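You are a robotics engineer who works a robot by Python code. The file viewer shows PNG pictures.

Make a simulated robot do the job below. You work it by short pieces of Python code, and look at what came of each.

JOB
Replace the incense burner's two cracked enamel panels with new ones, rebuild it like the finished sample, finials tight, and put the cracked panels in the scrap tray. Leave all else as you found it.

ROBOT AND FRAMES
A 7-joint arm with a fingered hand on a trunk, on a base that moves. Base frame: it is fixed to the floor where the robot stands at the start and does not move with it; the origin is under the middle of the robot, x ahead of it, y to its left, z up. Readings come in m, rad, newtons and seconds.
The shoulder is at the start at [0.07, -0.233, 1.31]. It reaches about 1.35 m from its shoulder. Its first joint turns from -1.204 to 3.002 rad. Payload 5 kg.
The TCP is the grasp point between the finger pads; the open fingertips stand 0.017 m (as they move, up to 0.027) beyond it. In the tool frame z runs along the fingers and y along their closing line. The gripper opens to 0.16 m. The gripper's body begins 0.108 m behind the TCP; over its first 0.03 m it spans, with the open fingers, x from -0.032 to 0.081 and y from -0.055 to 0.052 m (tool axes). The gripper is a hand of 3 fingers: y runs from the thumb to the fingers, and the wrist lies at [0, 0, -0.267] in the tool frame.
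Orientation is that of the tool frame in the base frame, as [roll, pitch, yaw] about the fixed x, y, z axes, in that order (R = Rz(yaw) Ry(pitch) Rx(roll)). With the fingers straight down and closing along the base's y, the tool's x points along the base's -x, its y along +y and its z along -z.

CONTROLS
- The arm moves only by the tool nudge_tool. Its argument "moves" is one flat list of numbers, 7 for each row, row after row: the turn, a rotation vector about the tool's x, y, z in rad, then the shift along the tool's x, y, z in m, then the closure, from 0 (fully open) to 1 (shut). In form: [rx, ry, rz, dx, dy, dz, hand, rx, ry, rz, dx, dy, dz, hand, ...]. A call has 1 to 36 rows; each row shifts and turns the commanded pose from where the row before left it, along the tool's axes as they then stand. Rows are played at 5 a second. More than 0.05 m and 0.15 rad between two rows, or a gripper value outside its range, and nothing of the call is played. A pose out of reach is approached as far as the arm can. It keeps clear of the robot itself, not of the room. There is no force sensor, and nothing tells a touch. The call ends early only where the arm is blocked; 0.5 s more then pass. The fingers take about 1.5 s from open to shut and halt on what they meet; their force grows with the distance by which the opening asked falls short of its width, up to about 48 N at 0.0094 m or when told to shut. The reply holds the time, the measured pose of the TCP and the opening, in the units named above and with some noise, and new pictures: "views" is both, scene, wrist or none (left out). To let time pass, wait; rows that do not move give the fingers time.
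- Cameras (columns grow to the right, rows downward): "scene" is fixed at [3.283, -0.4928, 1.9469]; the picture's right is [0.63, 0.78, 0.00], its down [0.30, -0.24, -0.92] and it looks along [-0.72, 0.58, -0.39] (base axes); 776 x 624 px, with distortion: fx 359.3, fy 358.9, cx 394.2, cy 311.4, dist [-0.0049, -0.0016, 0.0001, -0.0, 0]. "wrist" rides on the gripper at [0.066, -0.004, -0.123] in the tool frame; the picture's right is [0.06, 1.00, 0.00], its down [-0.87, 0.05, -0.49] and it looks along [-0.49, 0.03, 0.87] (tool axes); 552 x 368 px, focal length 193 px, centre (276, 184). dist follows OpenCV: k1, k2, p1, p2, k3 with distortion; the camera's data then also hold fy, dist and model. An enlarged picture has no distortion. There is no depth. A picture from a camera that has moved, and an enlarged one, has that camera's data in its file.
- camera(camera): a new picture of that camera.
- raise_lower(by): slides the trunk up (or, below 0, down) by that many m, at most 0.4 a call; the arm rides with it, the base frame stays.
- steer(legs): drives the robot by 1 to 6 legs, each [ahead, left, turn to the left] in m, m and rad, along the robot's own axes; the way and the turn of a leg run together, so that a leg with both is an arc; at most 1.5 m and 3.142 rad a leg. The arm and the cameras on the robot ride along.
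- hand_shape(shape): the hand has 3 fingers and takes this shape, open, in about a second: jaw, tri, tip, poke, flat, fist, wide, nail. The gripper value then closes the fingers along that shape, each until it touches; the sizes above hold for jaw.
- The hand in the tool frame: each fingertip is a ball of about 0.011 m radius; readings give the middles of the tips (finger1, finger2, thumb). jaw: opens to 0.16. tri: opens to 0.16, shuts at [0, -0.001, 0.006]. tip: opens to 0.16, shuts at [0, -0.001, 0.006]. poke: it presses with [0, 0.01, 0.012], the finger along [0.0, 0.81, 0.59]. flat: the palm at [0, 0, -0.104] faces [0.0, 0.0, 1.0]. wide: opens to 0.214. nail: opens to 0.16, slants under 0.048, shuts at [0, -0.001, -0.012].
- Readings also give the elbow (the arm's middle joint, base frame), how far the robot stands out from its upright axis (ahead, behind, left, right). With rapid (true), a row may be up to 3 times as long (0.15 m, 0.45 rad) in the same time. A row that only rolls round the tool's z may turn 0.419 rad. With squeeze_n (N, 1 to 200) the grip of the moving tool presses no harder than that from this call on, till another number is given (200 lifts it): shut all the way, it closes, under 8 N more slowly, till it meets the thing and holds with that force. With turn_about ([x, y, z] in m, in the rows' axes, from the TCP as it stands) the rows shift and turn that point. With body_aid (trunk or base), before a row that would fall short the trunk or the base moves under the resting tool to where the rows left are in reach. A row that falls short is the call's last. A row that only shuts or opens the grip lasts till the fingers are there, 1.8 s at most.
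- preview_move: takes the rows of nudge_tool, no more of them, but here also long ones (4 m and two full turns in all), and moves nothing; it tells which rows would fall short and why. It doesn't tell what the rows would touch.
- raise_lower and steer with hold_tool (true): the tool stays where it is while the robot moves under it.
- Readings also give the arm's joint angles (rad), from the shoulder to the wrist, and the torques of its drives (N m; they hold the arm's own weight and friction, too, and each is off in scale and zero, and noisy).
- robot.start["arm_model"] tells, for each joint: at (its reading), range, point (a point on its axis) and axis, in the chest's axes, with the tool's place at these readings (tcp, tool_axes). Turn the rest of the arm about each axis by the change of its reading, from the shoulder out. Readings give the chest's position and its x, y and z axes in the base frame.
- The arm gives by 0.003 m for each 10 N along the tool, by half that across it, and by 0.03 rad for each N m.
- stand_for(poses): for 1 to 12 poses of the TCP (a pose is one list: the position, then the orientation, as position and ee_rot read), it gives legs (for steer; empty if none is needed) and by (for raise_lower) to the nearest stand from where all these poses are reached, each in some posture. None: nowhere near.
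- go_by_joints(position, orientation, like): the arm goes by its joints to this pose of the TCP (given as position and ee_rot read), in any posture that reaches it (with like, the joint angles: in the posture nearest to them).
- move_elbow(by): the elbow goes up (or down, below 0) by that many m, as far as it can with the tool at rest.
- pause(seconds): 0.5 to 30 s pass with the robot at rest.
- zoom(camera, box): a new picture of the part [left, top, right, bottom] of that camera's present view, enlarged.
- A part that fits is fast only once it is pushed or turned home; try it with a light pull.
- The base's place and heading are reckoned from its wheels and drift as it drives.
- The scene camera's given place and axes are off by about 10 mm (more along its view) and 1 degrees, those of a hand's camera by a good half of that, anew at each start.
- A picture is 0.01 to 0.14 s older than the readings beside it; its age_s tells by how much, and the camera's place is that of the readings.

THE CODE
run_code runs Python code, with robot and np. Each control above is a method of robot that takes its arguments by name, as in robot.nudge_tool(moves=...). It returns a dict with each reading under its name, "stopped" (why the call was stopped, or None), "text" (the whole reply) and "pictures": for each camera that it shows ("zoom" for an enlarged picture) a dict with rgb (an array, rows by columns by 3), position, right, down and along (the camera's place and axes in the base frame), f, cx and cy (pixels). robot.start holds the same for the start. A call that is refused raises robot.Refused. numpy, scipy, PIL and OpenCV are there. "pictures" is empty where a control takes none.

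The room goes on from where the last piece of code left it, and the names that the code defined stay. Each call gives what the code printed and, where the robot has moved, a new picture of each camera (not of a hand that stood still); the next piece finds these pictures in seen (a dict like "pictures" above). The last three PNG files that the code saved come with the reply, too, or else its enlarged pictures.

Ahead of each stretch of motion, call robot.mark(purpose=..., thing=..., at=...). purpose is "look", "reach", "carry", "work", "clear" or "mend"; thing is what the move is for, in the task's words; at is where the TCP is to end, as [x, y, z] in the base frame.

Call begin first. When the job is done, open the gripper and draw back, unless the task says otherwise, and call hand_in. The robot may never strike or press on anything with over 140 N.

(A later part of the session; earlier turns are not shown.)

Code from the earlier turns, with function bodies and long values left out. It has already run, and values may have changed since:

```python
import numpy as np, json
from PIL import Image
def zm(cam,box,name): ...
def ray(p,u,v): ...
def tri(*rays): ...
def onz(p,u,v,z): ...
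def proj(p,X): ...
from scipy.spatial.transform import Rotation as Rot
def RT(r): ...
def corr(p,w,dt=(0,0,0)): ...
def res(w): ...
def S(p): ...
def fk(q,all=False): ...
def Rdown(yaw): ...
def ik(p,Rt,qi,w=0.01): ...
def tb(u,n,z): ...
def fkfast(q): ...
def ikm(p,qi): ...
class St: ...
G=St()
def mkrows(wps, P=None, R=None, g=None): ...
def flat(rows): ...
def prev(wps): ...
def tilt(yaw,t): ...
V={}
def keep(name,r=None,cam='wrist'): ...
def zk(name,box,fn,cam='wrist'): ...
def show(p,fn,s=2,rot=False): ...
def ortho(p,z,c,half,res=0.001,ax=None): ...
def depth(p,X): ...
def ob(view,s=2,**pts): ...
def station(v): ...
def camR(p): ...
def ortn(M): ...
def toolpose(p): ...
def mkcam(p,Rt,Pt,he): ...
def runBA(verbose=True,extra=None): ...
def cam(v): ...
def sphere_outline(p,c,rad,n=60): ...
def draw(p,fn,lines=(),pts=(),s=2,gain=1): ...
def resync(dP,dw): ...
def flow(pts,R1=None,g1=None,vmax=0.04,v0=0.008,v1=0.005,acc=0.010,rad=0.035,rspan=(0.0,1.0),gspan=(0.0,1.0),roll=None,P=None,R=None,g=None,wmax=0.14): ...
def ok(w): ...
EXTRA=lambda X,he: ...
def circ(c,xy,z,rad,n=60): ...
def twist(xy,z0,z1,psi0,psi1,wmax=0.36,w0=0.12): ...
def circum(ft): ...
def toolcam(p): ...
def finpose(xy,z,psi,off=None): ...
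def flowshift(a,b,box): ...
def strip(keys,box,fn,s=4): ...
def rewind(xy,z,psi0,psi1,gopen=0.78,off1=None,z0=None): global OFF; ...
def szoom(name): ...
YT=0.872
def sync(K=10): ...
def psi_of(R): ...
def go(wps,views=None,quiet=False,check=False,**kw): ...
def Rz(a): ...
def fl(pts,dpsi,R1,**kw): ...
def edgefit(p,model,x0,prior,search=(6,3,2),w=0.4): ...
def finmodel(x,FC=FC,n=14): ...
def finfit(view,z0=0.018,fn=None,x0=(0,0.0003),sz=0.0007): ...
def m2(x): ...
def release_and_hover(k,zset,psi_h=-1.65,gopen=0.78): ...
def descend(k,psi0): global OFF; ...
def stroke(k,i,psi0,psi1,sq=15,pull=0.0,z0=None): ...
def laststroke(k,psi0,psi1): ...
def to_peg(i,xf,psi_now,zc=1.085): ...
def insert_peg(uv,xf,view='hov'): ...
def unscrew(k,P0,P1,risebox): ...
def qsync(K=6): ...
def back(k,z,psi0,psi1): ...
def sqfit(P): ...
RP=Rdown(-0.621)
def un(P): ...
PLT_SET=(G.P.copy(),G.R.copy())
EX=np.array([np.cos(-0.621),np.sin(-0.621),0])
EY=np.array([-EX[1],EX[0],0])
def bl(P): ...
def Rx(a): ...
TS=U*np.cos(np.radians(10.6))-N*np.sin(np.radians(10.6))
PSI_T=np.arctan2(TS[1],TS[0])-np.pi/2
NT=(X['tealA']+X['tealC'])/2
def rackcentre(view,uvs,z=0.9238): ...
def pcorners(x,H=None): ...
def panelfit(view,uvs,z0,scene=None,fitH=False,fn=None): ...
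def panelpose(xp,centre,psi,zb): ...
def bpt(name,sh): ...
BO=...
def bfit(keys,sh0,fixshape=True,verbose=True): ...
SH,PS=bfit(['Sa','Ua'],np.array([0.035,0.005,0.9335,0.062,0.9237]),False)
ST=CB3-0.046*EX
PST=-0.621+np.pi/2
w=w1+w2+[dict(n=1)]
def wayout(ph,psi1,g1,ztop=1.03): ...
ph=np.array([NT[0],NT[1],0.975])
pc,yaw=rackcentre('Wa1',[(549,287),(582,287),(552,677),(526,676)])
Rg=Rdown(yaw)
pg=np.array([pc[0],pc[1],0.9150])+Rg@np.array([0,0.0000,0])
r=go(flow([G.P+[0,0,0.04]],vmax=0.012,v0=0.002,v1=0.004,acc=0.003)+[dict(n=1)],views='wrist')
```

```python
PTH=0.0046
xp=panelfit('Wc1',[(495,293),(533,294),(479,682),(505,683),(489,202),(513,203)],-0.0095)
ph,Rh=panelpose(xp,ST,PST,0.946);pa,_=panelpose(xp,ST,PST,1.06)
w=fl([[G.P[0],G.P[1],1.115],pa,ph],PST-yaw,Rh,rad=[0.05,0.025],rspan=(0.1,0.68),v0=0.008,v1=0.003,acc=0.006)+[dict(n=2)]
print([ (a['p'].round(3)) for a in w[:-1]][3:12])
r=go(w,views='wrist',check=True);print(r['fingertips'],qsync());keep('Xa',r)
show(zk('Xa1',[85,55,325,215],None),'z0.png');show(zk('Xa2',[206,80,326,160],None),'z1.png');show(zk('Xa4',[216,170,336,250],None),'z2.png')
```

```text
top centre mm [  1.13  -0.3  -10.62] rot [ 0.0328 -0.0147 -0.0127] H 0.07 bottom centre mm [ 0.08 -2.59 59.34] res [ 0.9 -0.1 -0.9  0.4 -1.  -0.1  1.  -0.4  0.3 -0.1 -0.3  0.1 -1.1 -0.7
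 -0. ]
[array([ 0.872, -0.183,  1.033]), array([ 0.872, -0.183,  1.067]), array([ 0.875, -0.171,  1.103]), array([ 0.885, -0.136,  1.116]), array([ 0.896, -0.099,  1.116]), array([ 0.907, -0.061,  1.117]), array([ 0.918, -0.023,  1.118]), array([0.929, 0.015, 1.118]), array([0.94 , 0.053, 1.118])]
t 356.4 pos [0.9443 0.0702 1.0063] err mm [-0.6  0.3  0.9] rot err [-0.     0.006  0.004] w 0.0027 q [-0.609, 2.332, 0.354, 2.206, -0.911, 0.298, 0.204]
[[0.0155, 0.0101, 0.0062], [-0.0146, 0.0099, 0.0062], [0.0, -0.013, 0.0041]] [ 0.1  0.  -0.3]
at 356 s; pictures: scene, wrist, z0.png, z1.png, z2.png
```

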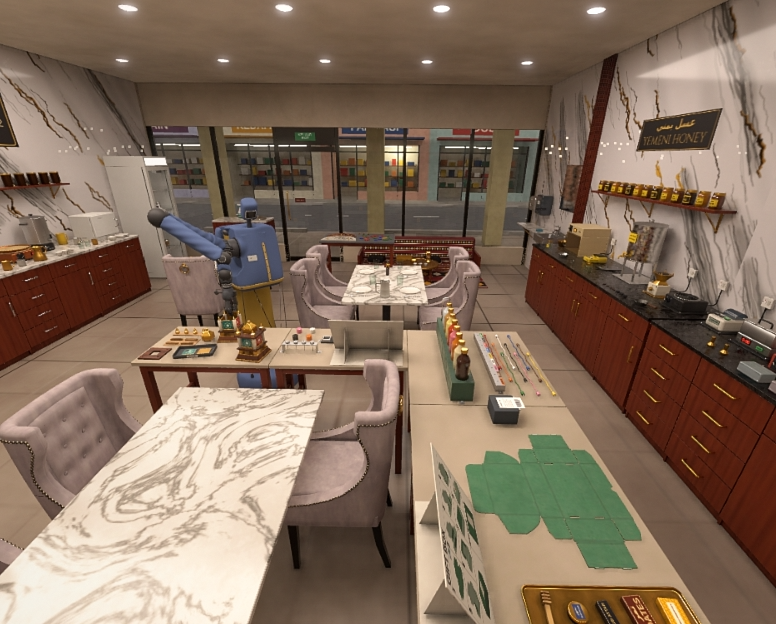

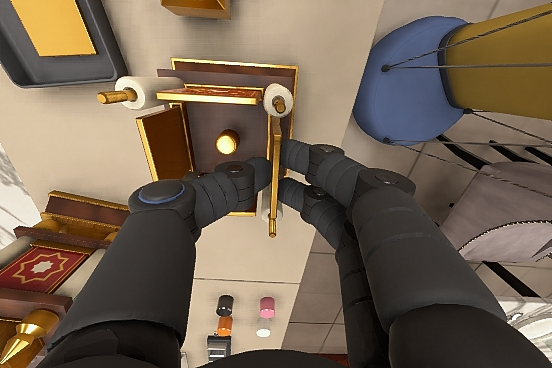

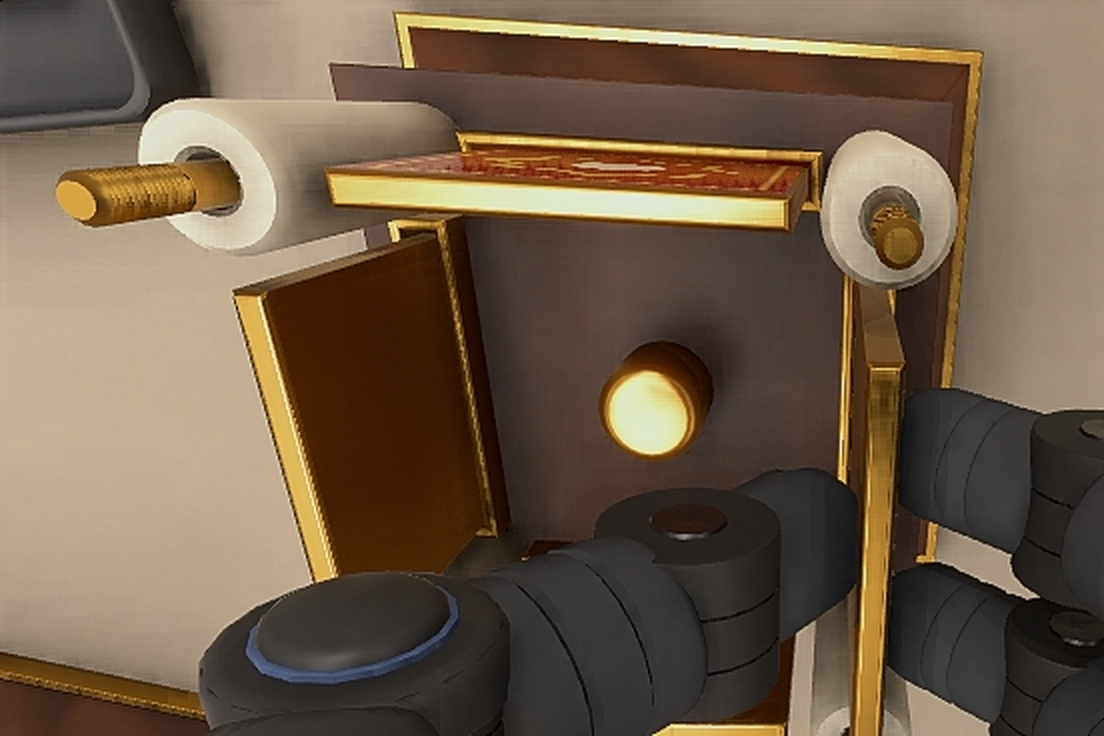

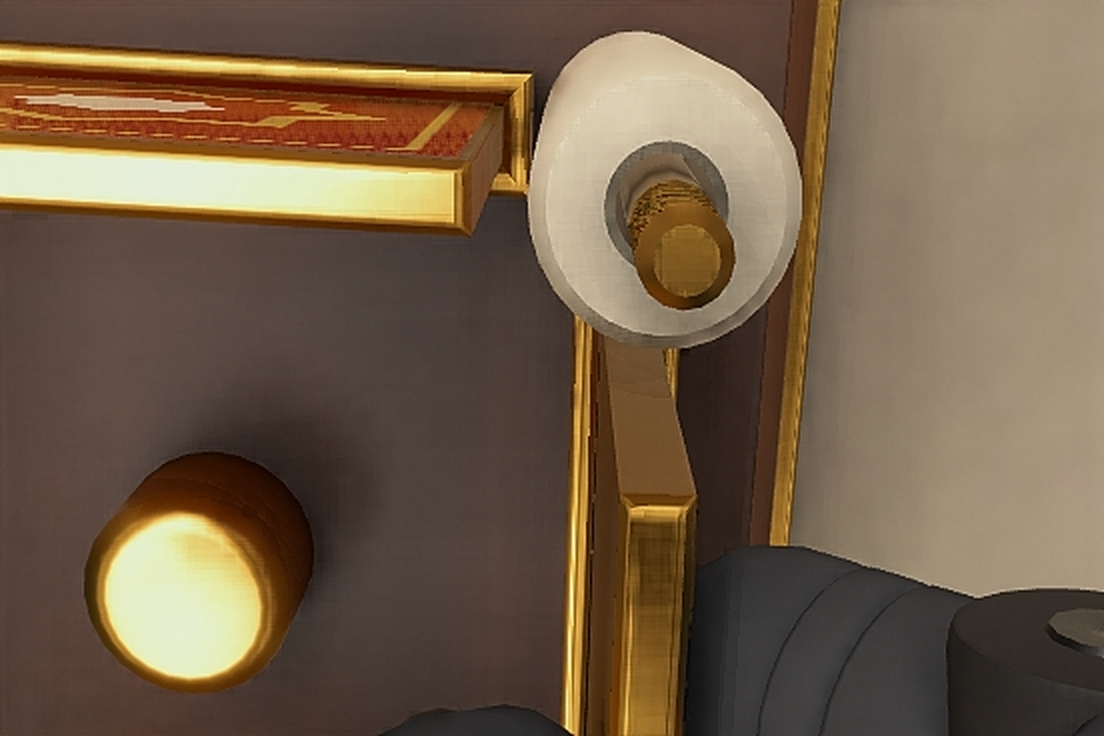

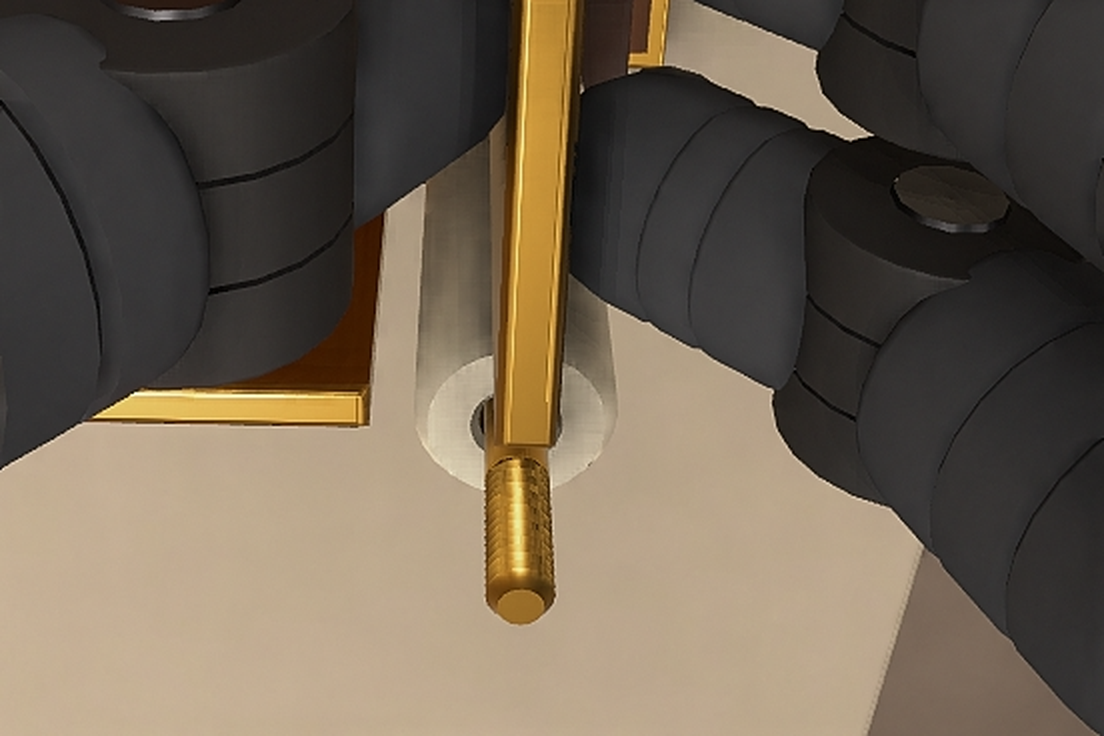

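```python
BO['Xa']=[('Xa2',('s',-1,-1),(687,260)),('Xa1',('s',1,-1),(76,200)),('Xa4',('s',-1,1),(520,607)),('Xa1',('d',1,-1),(330,65)),('Xa1',('d',-1,-1),(952,102)),
 ('Xa2',('cy',-1,-1,1),(534,75)),('Xa2',('cy',-1,-1,-1),(529,194)),('Xa1',('cy',-1,1,1),(457,132)),('Xa1',('cx',1,-1,-1),(445,219)),('Xa1',('cx',1,1,-1),(497,536))]
_,PS=bfit(['Xa'],SH);Rb_,Pb_=PS['Xa']
tc=toolcam(V['Xa2']);Cn=pcorners(xp,xp[6]);print((proj(tc,Cn[[0,1,4,5]])*2).round(1),(proj(toolcam(V['Xa4']),Cn[[2,3]])*2).round(1))
print('panel corners in burner frame\n',Cn@Rb_.T+Pb_)
```

```text
shape [0.0353 0.0056 0.9342 0.0616 0.9244] corr [ 0.0015  0.0019 -0.0011  0.0003  0.0002 -0.0002] 
res [ 0.5  0.6 -0.1  0.1  0.1 -0.2 -0.5 -0.  -1.2  0.1  0.4 -1.7 -0.5 -1.3
  1.9  0.9 -0.5 -0.   1.1  2.6 -0.  -1.1  0.2  0.6  0.8  0.9]
[[624.  493.7]
 [695.9 496.9]
 [610.7 311.9]
 [657.3 314.2]] [[495.7 443.8]
 [552.4 445.1]]
panel corners in burner frame
 [[-0.0432 -0.0315  1.0167]
 [-0.0478 -0.0315  1.0168]
 [-0.0434  0.0315  1.0166]
 [-0.048   0.0315  1.0166]
 [-0.0437 -0.0317  0.9467]
 [-0.0483 -0.0317  0.9468]
 [-0.0439  0.0313  0.9466]
 [-0.0485  0.0313  0.9466]]
at 356 s; pictures: none, as the robot has not moved
```

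```python
p1=G.P-0.0002*EX+0.0002*EY;pz=p1-[0,0,0.019]
r=go(flow([pz],vmax=0.004,v0=0.003,v1=0.002,acc=0.001)+[dict(n=1)]);print(r['joint torques'])
zk('Xb2',[206,80,326,160],None);sh=flowshift(V['Xa2'],V['Xb2'],(314,243,345,275));print('panel shift in hand px',sh)
if r['position'][2]-G.P[2]<0.0025 and sh is not None and abs(sh[1])<3:
    r=go([dict(p=G.P-[0,0,0.0056],n=2),dict(n=1)],views='wrist');print(r['joint torques'])
show(zk('Xc2',[206,80,326,160],None),'z1.png');szoom('S_xc');Image.fromarray(V['S_xc']['rgb']).save('z2.png')
```

```text
t 358.0 pos [0.9447 0.071  0.9853] err mm [-0.3  0.8 -0.8] rot err [0.003 0.006 0.003] w 0.0027 q [-0.648, 2.332, 0.351, 2.203, -0.892, 0.265, 0.206]
[32.85, 21.23, 12.73, -4.44, -0.09, -0.15, 0.23]
panel shift in hand px (np.float64(0.01), np.float64(0.17), 0.95)
t 358.7 pos [0.9445 0.0696 0.9831] err mm [-0.5 -0.6  2.6] rot err [0.003 0.006 0.003] w 0.0028 q [-0.654, 2.33, 0.351, 2.203, -0.888, 0.258, 0.206]
[29.42, 21.86, 11.0, -2.33, 0.29, -0.34, 0.15]
at 359 s; pictures: scene, wrist, z1.png, z2.png
```

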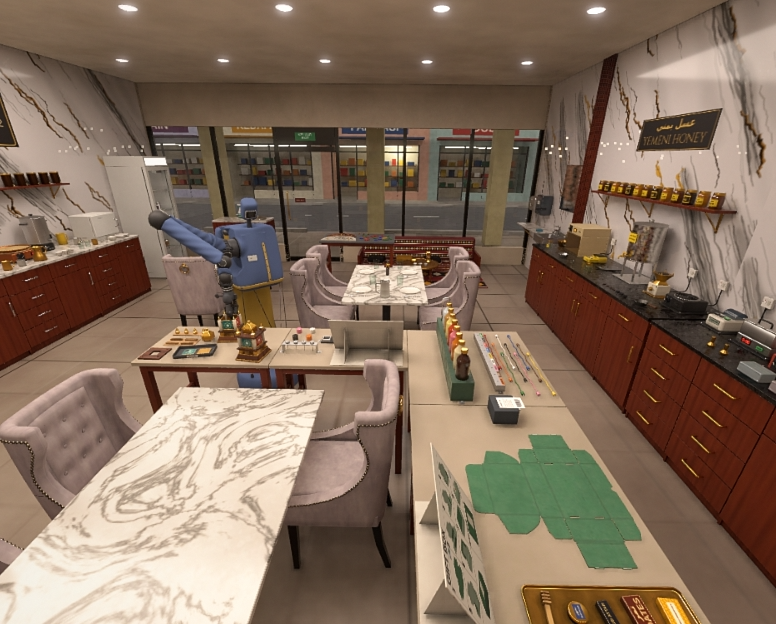

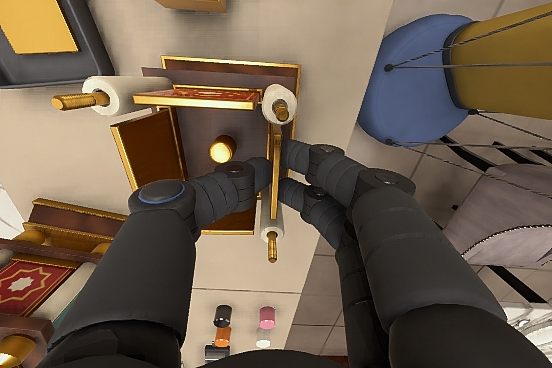

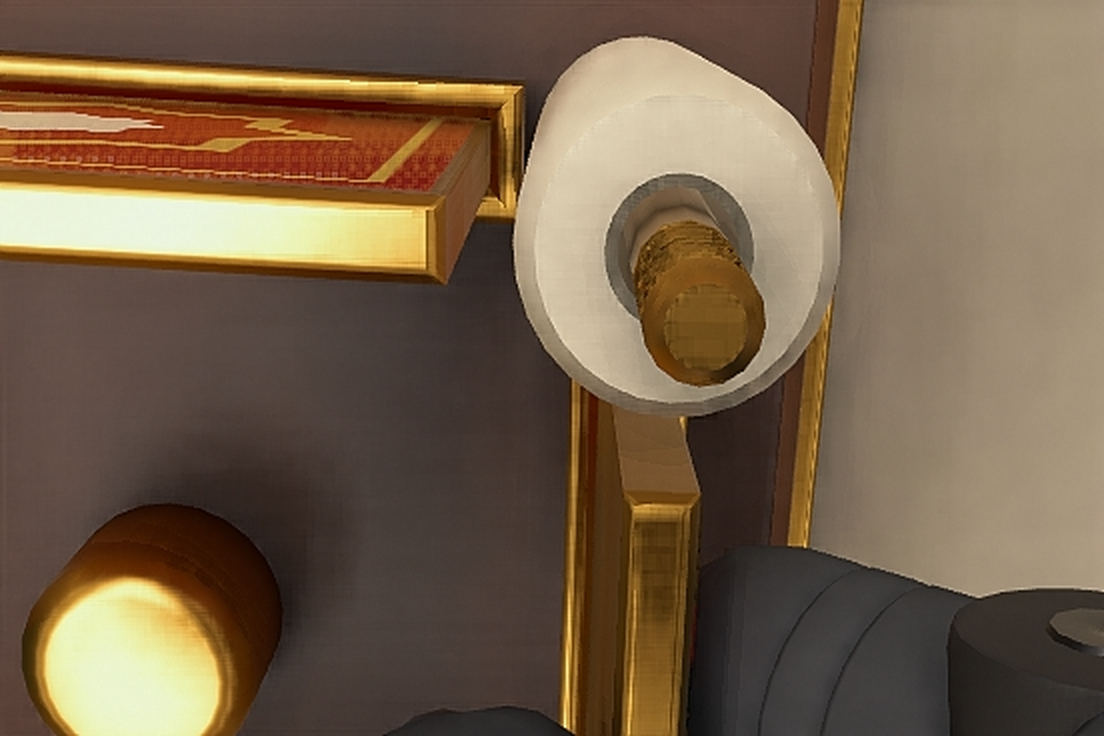

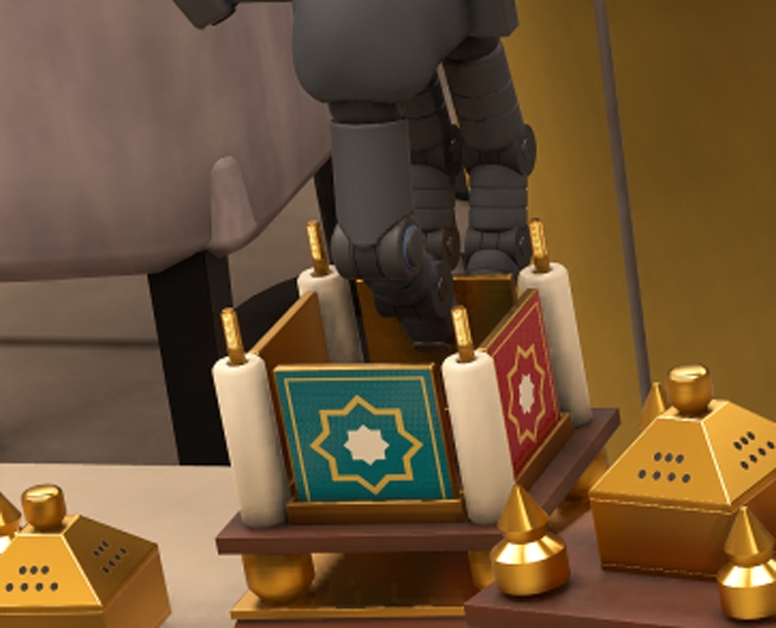

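```python
import inspect
robot.mark(purpose='clear',thing='new teal enamel panel',at=[0.945,0.0702,1.075])
r=go([dict(p=G.P+[0,0,0.002],g=0.87,n=1),dict(n=1)])
print(qsync(),G.P)
print(r['fingertips'])
zk('Tz1',[176,70,376,210],'a.png')
p=zm('scene',[208,300,250,334],'b.png')
```

```text
t 359.6 pos [0.945  0.0698 0.9827] err mm [ 0.  -0.4  0.2] rot err [0.003 0.006 0.003] w 0.0163 q [-0.654, 2.332, 0.351, 2.201, -0.888, 0.26, 0.206]
[ 0.3 -0.1  0. ] [0.9452 0.0702 0.9825]
[[0.0147, 0.0176, 0.0059], [-0.0145, 0.0172, 0.0055], [0.0009, -0.02, 0.0038]]
at 360 s; pictures: scene, wrist, a.png, b.png
```

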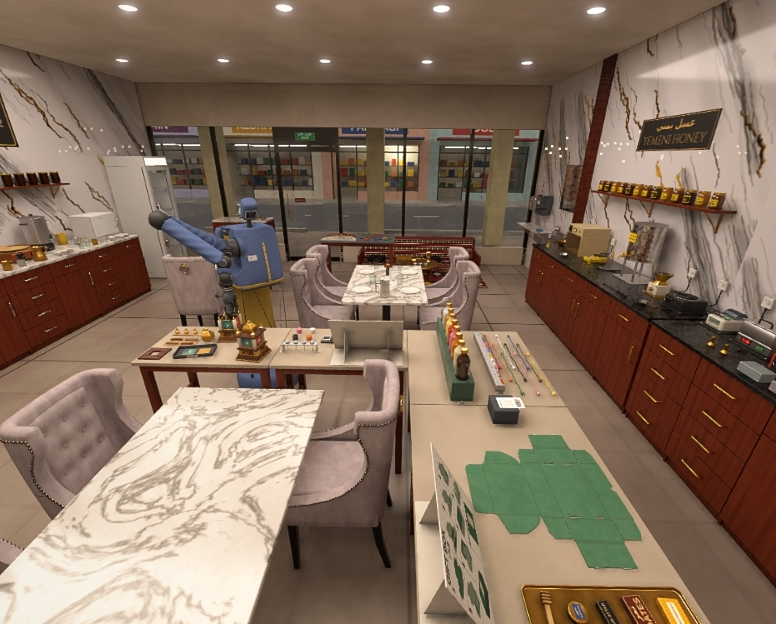

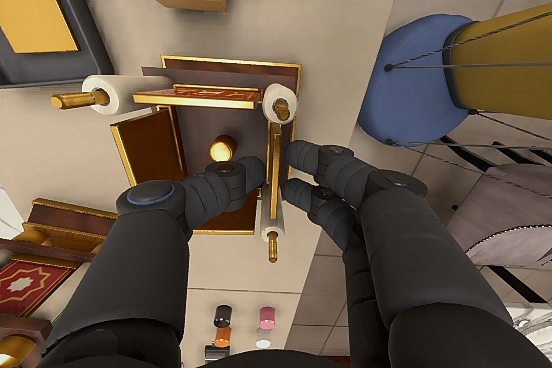

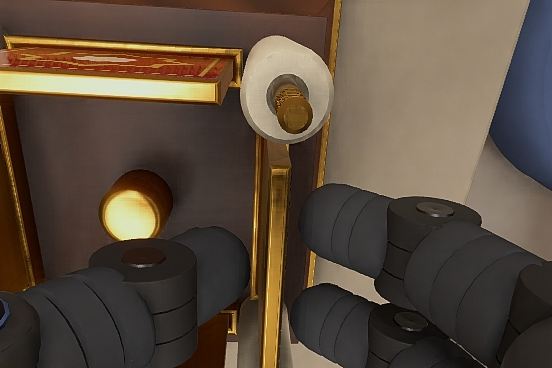

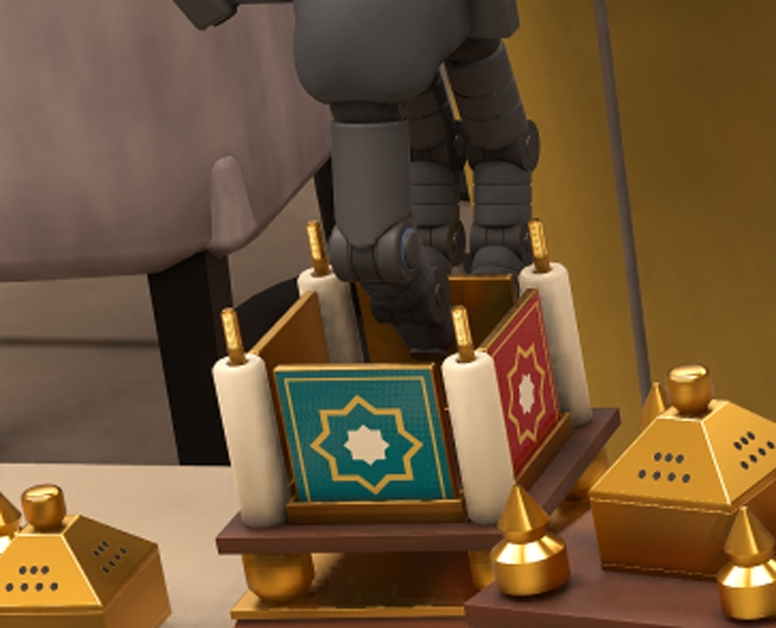

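```python
Pp,Rp=PLT_SET;print(Pp,Rp)
psi_p=np.arctan2(-Rp[1,0],-Rp[0,0]);psi_n=np.arctan2(-G.R[1,0],-G.R[0,0]);print(psi_p,psi_n)
hov=Pp+[0,0,0.05]
w=fl([[G.P[0],G.P[1],1.085],[hov[0],hov[1],1.04],hov],psi_p-psi_n,Rp,g1=0.10,rad=[0.035,0.07],rspan=(0.17,0.8),gspan=(0.2,0.7),wmax=0.14,v0=0.005,v1=0.006,acc=0.008)+[dict(n=1)]
print(len(w),ok(w))
for a in w[::2]: print(a['p'].round(3) if 'p' in a else None, round(a.get('g',-1),2))
```

```text
[ 0.9274 -0.3937  0.8656] [[-0.7642  0.645   0.0001]
 [ 0.645   0.7642 -0.    ]
 [-0.0001  0.     -1.    ]]
-0.7009882392745805 0.9382302157636216
23 True
[0.945 0.07  0.992] 0.87
[0.945 0.07  1.033] 0.87
[0.944 0.039 1.082] 0.87
[ 0.941 -0.029  1.075] 0.74
[ 0.939 -0.097  1.069] 0.58
[ 0.936 -0.165  1.062] 0.42
[ 0.934 -0.233  1.056] 0.25
[ 0.931 -0.301  1.049] 0.1
[ 0.928 -0.367  1.033] 0.1
[ 0.927 -0.394  0.97 ] 0.1
[ 0.927 -0.394  0.926] 0.1
None -1
at 360 s; pictures: scene, wrist
```

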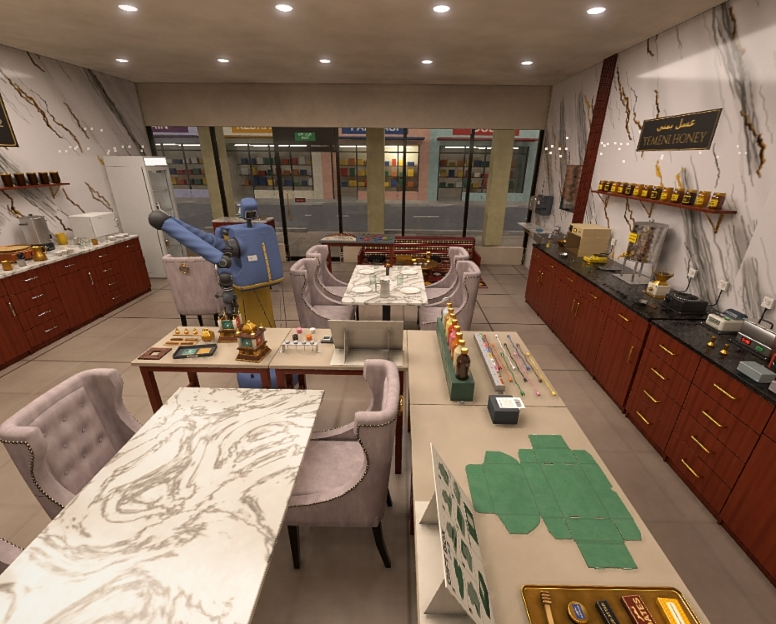

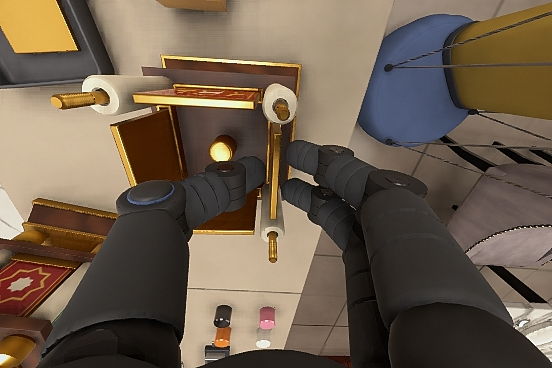

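```python
go(w[:4],quiet=True) if False else None
robot.mark(purpose='reach',thing='top plate',at=list(Pp))
r=go(w,views='wrist')
keep('Rf0',r);show(V['Rf0'],'a.png')
szoom('S_t1');Image.fromarray(V['S_t1']['rgb']).save('b.png')
```

```text
t 364.6 pos [ 0.9279 -0.394   0.9149] err mm [ 0.5 -0.3 -0.7] rot err [ 0.001 -0.003  0.001] w 0.1435 q [-0.29, 1.871, -0.164, 1.571, -1.101, 0.283, 0.843]
at 365 s; pictures: scene, wrist, a.png, b.png
```

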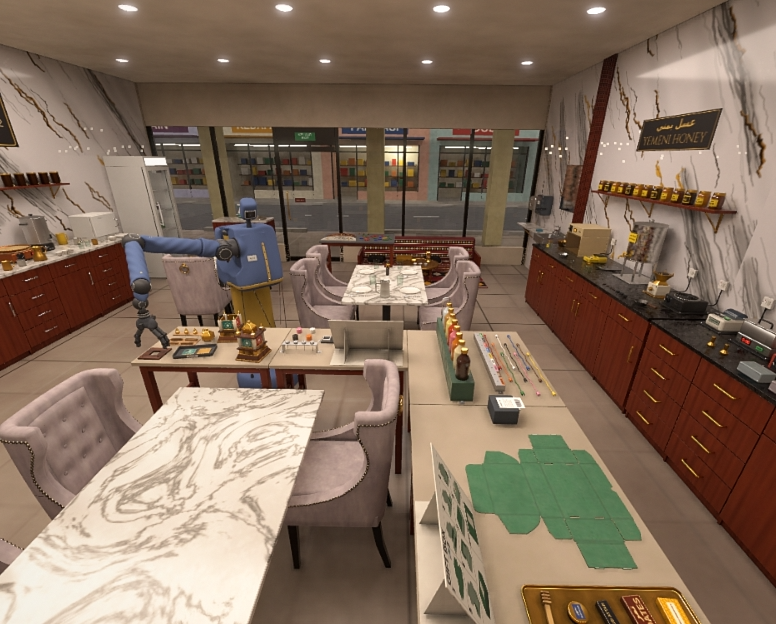

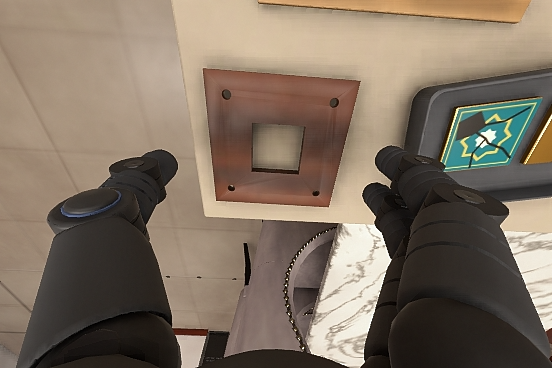

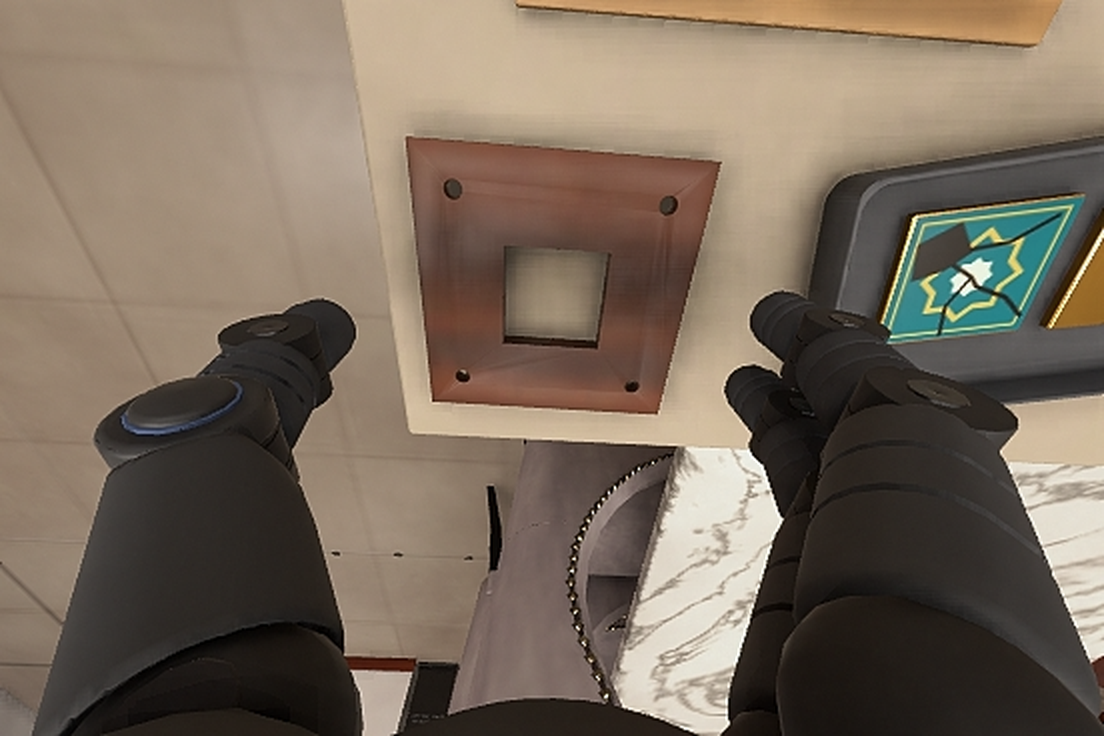

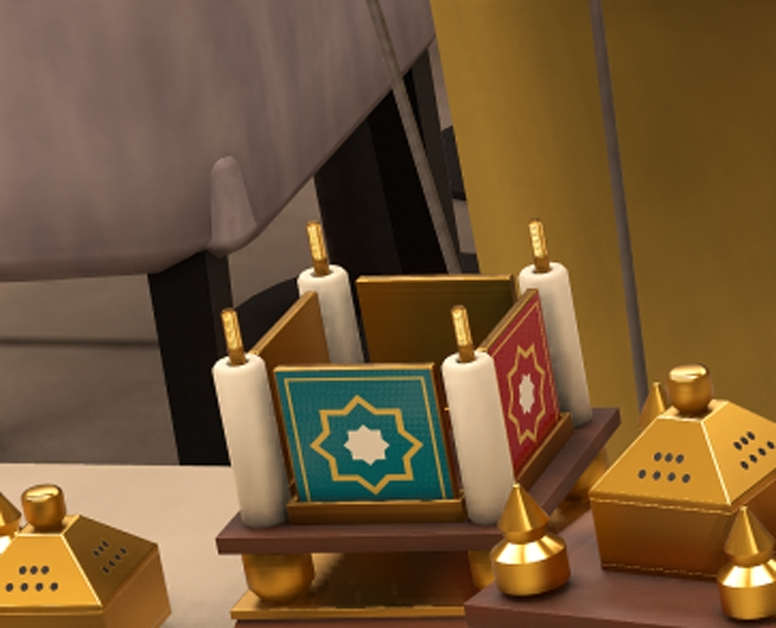

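```python
c=cam('Rf0')
cs=np.array([onz(c,u/2,v/2,0.860) for u,v in [(406,137),(721,162),(657,414),(433,400)]])
hs=np.array([onz(c,u/2,v/2,0.860) for u,v in [(453,188),(668.5,205),(631.5,386.5),(462.5,376)]])
print(cs.round(4),cs.mean(0));print(hs.round(4),hs.mean(0))
for A in (cs,hs):
    print([round(np.linalg.norm(A[i]-A[(i+1)%4]),4) for i in range(4)],[round(np.arctan2(*(A[(i+1)%4]-A[i])[1::-1]),3) for i in range(4)])
c=cam('Re1')
cs=np.array([onz(c,u/2,v/2,0.860) for u,v in [(155,55),(956,115),(780,693),(263,667)]]);print(cs.mean(0),[round(np.linalg.norm(cs[i]-cs[(i+1)%4]),4) for i in range(4)],[round(np.arctan2(*(cs[(i+1)%4]-cs[i])[1::-1]),3) for i in range(4)])
print(qsync(),G.P)
Image.fromarray(V['Rb1']['rgb']).save('a.png');Image.fromarray(V['Rc1']['rgb']).save('b.png')
print([k for k in V if k.startswith('R')])
```

```text
[[ 0.8398 -0.4006  0.86  ]
 [ 0.9223 -0.3035  0.86  ]
 [ 1.0195 -0.3862  0.86  ]
 [ 0.9365 -0.4827  0.86  ]] [ 0.9295 -0.3933  0.86  ]
[[ 0.8643 -0.3984  0.86  ]
 [ 0.9241 -0.3284  0.86  ]
 [ 0.9947 -0.3884  0.86  ]
 [ 0.9347 -0.4586  0.86  ]] [ 0.9295 -0.3935  0.86  ]
[np.float64(0.1274), np.float64(0.1276), np.float64(0.1273), np.float64(0.1269)] [np.float64(0.867), np.float64(-0.705), np.float64(-2.281), np.float64(2.438)]
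[np.float64(0.092), np.float64(0.0926), np.float64(0.0923), np.float64(0.0927)] [np.float64(0.864), np.float64(-0.705), np.float64(-2.278), np.float64(2.434)]
[ 0.9261 -0.3958  0.86  ] [np.float64(0.1268), np.float64(0.127), np.float64(0.1273), np.float64(0.1271)] [np.float64(0.87), np.float64(-0.7), np.float64(-2.27), np.float64(2.438)]
[-0.4 -0.2  0.3] [ 0.927  -0.3938  0.9158]
['R', 'R1', 'Ra', 'Ra1', 'Rb1', 'Rc1', 'Rd1', 'Re1', 'Rf0']
at 365 s; pictures: scene, wrist, a.png, b.png
```

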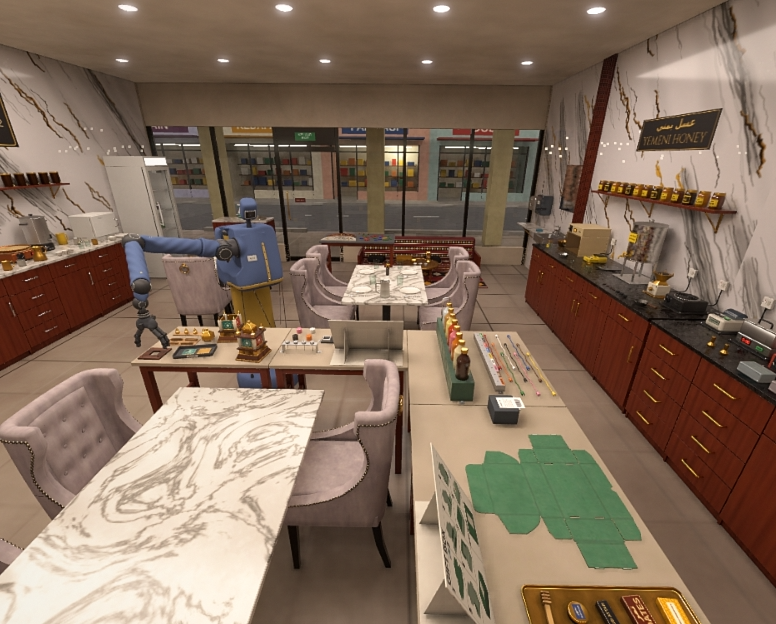

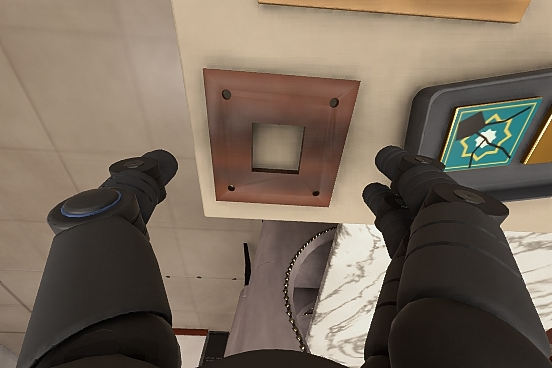

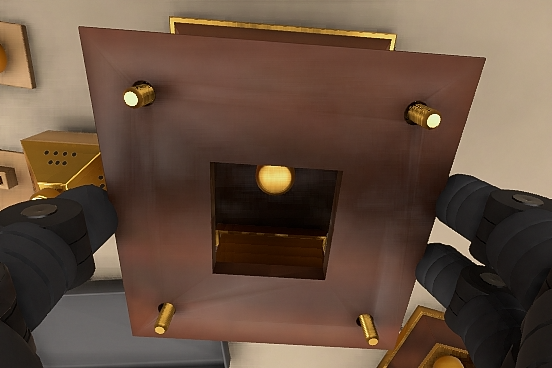

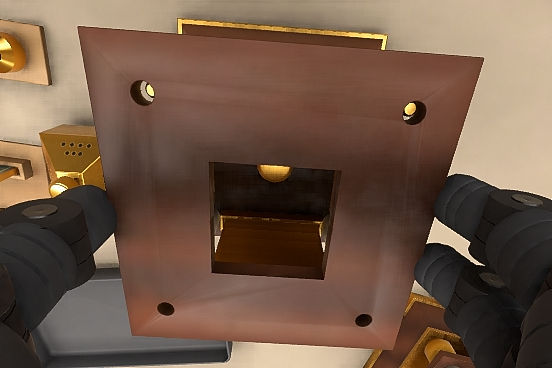

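```python
for nm,uv in [('Re1',[(155,55),(956,115),(780,693),(263,667)]),('Rf0',[(406,137),(721,162),(657,414),(433,400)])]:
    c=cam(nm);Rt,Pt=c['tool']
    cs=np.array([onz(c,u/2,v/2,0.860) for u,v in uv]);print(nm,Pt,Rot.from_matrix(Rp.T@Rt).as_rotvec().round(4),(Rt.T@(cs.mean(0)-Pt)*1000).round(1), V[nm]['f'],V[nm]['cx'],V[nm]['cy'])
r=robot.camera(camera='wrist');keep('Rf1',r);c=cam('Rf1');Rt,Pt=c['tool'];print(Pt,Rot.from_matrix(Rp.T@Rt).as_rotvec().round(4),r['fingertips'])
show(V['Re1'],'a.png')
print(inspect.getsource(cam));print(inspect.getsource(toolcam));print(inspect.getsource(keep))
```

```text
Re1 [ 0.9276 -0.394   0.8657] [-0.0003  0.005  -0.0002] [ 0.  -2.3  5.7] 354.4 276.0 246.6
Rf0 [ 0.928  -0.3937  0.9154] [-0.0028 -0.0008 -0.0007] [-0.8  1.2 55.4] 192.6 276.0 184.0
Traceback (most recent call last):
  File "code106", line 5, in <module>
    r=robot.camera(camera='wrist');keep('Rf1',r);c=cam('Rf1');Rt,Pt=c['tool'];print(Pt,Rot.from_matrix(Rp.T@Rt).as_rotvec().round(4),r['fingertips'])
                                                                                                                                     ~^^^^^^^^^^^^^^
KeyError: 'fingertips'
at 365 s; pictures: none, as the robot has not moved
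```

```python
def platefit(view,cor,holes=None,z0=0.005,pr=True):
    """plate top pose in the tool frame from its corner (and hole) pixels, order: near-left, near-right, far-right, far-left"""
    from scipy.optimize import least_squares
    tc=toolcam(V[view]);sg=np.array([(1,-1),(1,1),(-1,1),(-1,-1)],float)
    def pts(x,h): return (Rot.from_rotvec(x[3:6]).as_matrix()@np.c_[sg*h,np.zeros(4)].T).T+x[:3]
    def f(x):
        e=[(np.array([proj(tc,p) for p in pts(x,x[6])])-np.array(cor)).ravel(),[(x[6]-0.064)/0.0003]]
        if holes is not None: e.append((np.array([proj(tc,p) for p in pts(x,0.046)])-np.array(holes)).ravel())
        return np.concatenate(e)
    s=least_squares(f,[0,0,z0,0,0,0,0.064]);x=s.x
    if pr: print(view,'centre mm',(x[:3]*1000).round(2),'rot',x[3:6].round(4),'half',round(x[6]*1000,2),'rms',np.sqrt(np.mean(s.fun**2)).round(2))
    return x
xb=platefit('Rb1',[(79,26),(485,57),(396,349),(133,336)])
xc=platefit('Rc1',[(78,26),(484,57),(395,349),(132,336)],[(143.5,92.5),(414,112.5),(363.5,320.5),(166,309)])
xe=platefit('Re1',np.array([(155,55),(956,115),(780,693),(263,667)])/2)
xf0=platefit('Rf0',np.array([(406,137),(721,162),(657,414),(433,400)])/2,np.array([(453,188),(668.5,205),(631.5,386.5),(462.5,376)])/2,z0=0.055)
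show(V['Re1'],'a.png')
for k_ in ['Rb1','Rc1']:
    Rt,Pt=cam(k_)['tool'];print(k_,Pt,Rot.from_matrix(RP.T@Rt).as_rotvec().round(4))
```

```text
Rb1 centre mm [-0.03 -0.72  4.88] rot [ 0.003  -0.0121 -0.0008] half 64.0 rms 0.59
Rc1 centre mm [-0.04 -1.29  4.78] rot [-0.0008 -0.0134  0.0007] half 63.97 rms 0.53
Re1 centre mm [-0.45 -2.26  6.8 ] rot [ 0.0018 -0.0076  0.0005] half 64.0 rms 0.16
Rf0 centre mm [-0.88  0.99 55.67] rot [-0.0045 -0.0023  0.0045] half 63.87 rms 0.24
Rb1 [0.983  0.0416 1.011 ] [ 0.001   0.0025 -0.0004]
Rc1 [0.9827 0.0418 1.0314] [ 0.0016  0.0026 -0.0028]
at 365 s; pictures: a.png
```

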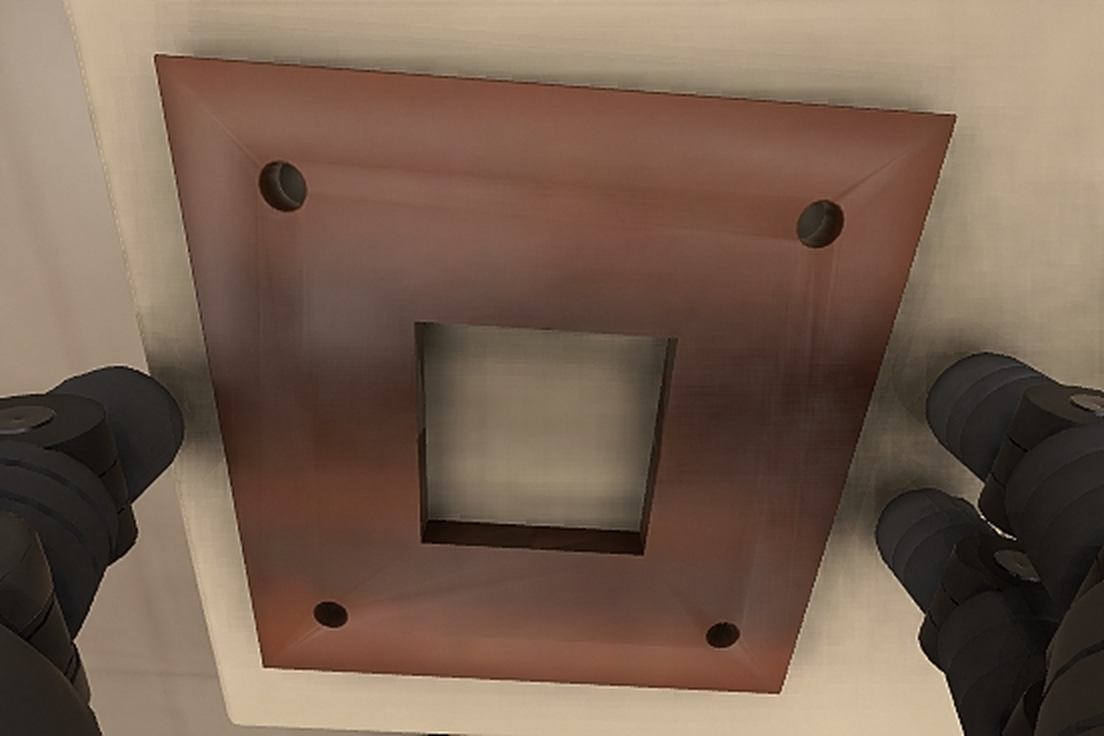

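```python
pg=Pp+Rp@np.array([-0.0004,0.001,0.0])
r=go(flow([pg],R1=Rp,vmax=0.02,v0=0.006,v1=0.002,acc=0.004)+[dict(n=1)])
zk('Rg0',[126,50,426,250],None);show(V['Rg0'],'a.png');print(r['fingertips'],r['joint torques'])
```

```text
t 366.1 pos [ 0.9277 -0.395   0.866 ] err mm [-0.7 -1.8  0.4] rot err [ 0.003 -0.002 -0.001] w 0.1436 q [-0.422, 1.838, -0.089, 1.548, -1.045, 0.25, 0.848]
[[0.0146, 0.0825, 0.006], [-0.0154, 0.0818, 0.0068], [-0.0007, -0.0849, 0.0057]] [19.24, 46.06, 14.08, -3.3, -0.07, 0.01, -0.04]
at 366 s; pictures: scene, wrist, a.png
```

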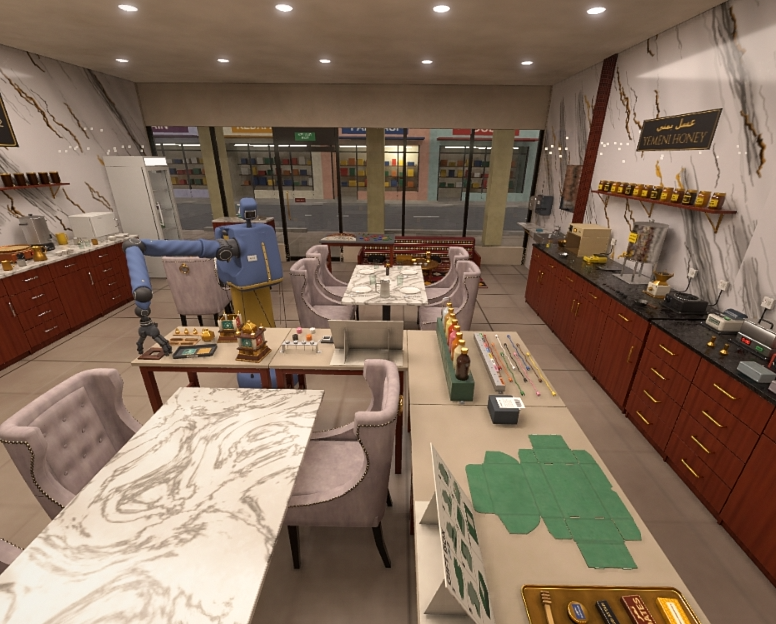

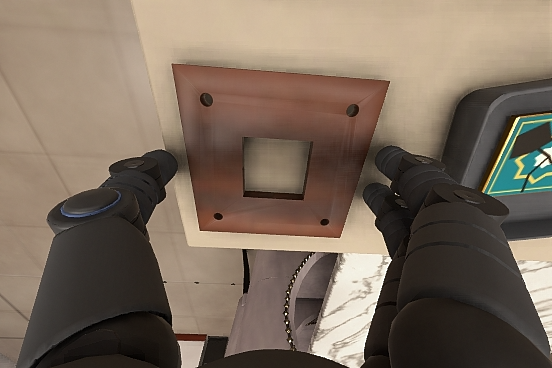

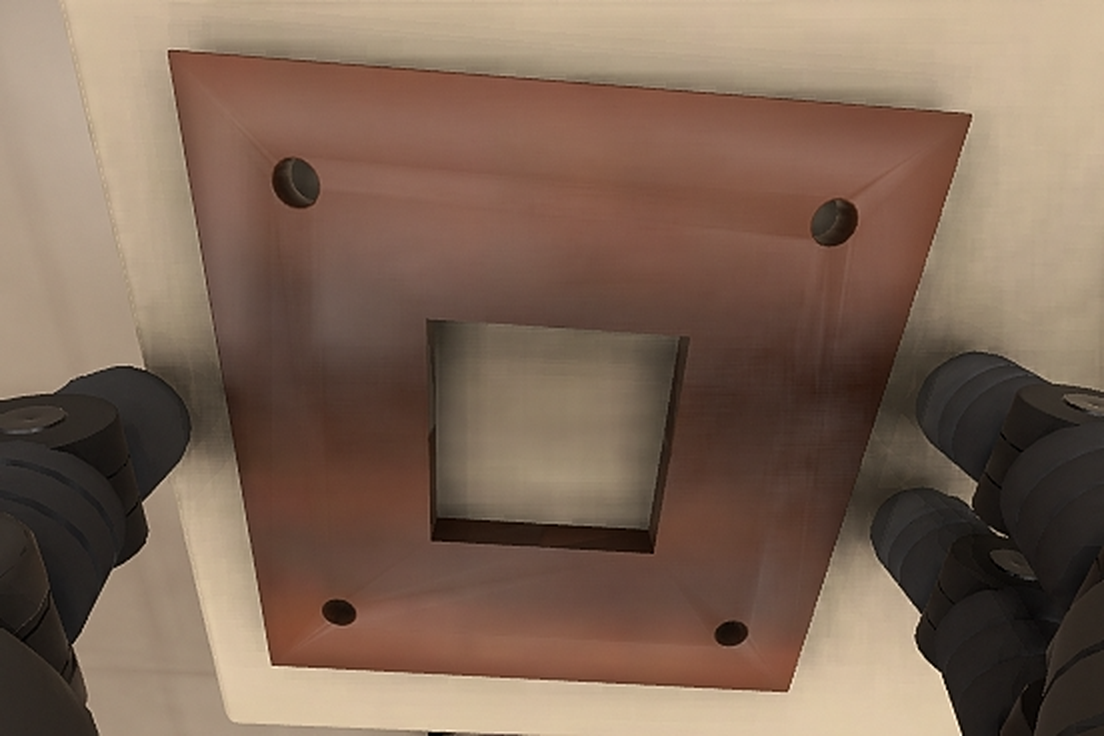

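```python
r=go([dict(g=1.0,n=1)],squeeze_n=12);print(r['fingertips'],r['joint torques'])
print(qsync(),G.P)
zk('Rg1',[126,50,426,250],None);show(V['Rg1'],'a.png')
```

```text
t 366.8 pos [ 0.9282 -0.3945  0.8661] err mm [-0.2 -1.3  0.5] rot err [ 0.006 -0.005  0.002] w 0.133 q [-0.419, 1.838, -0.091, 1.548, -1.045, 0.251, 0.846]
[[0.0149, 0.0762, 0.006], [-0.0162, 0.0767, 0.0058], [0.0, -0.079, 0.0047]] [19.45, 44.43, 12.73, -4.11, -0.12, -0.45, -0.1]
[ 0.   0.4 -0. ] [ 0.9284 -0.3927  0.8656]
at 367 s; pictures: scene, wrist, a.png
```

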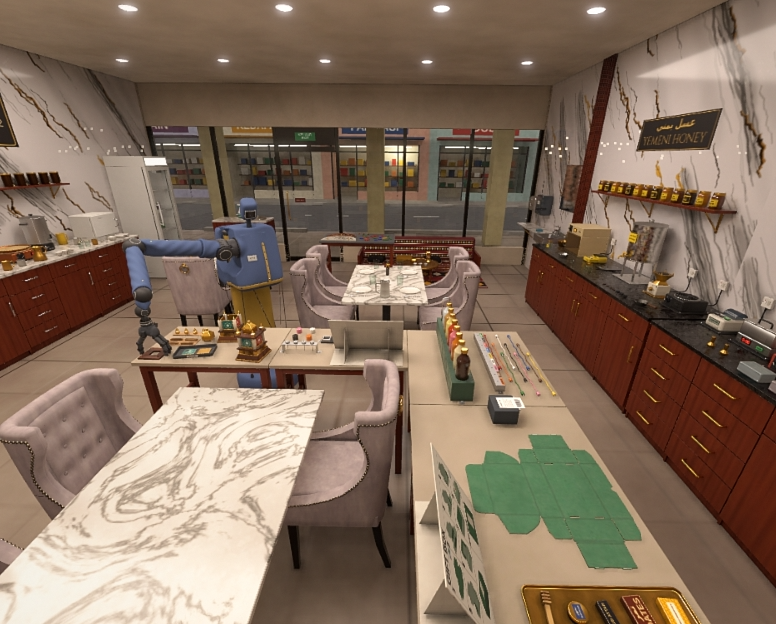

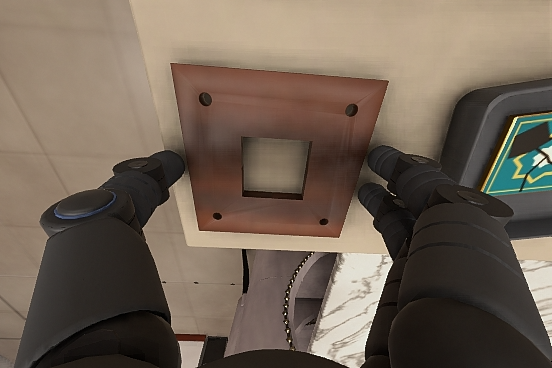

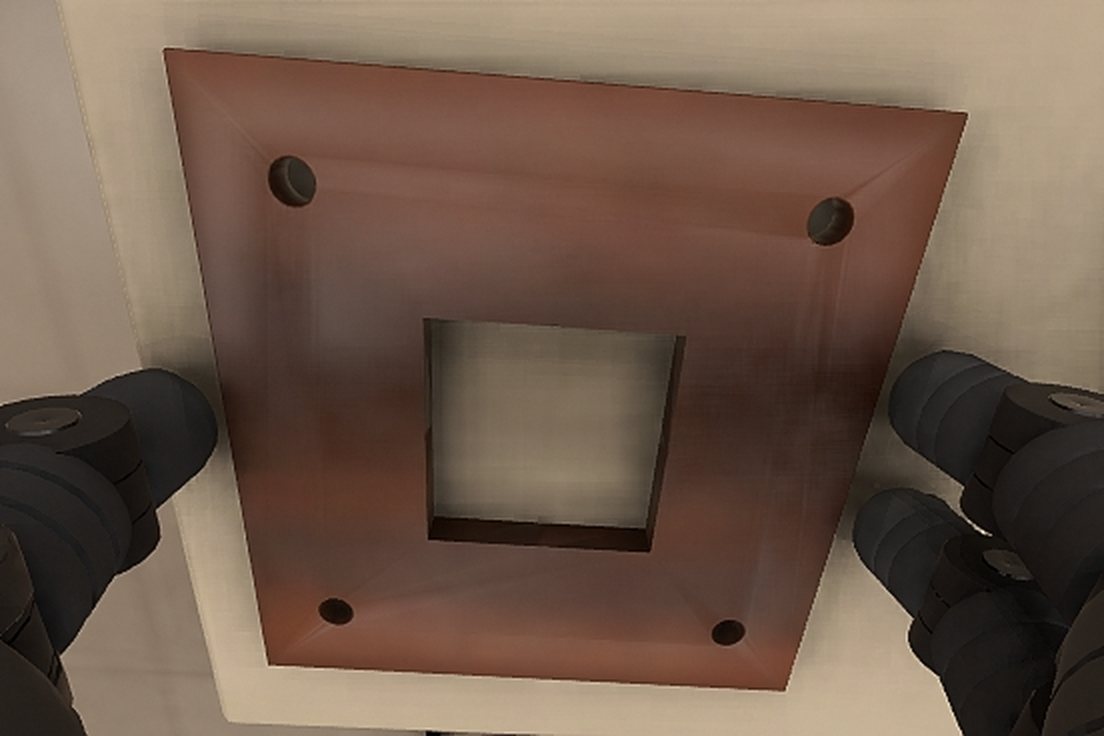

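```python
r=go([dict(n=2)]);print(r['fingertips'],r['joint torques'])
zk('Rg2',[126,50,426,250],None);show(V['Rg2'],'a.png')
```

```text
t 367.7 pos [ 0.9287 -0.3935  0.8661] err mm [ 0.3 -0.8  0.5] rot err [ 0.009 -0.008  0.001] w 0.1221 q [-0.417, 1.836, -0.091, 1.546, -1.044, 0.255, 0.843]
[[0.0145, 0.0692, 0.0062], [-0.0152, 0.0683, 0.0054], [-0.0004, -0.0795, 0.0048]] [19.69, 44.54, 12.03, -3.28, -0.65, -0.59, 0.13]
at 368 s; pictures: scene, wrist, a.png
```

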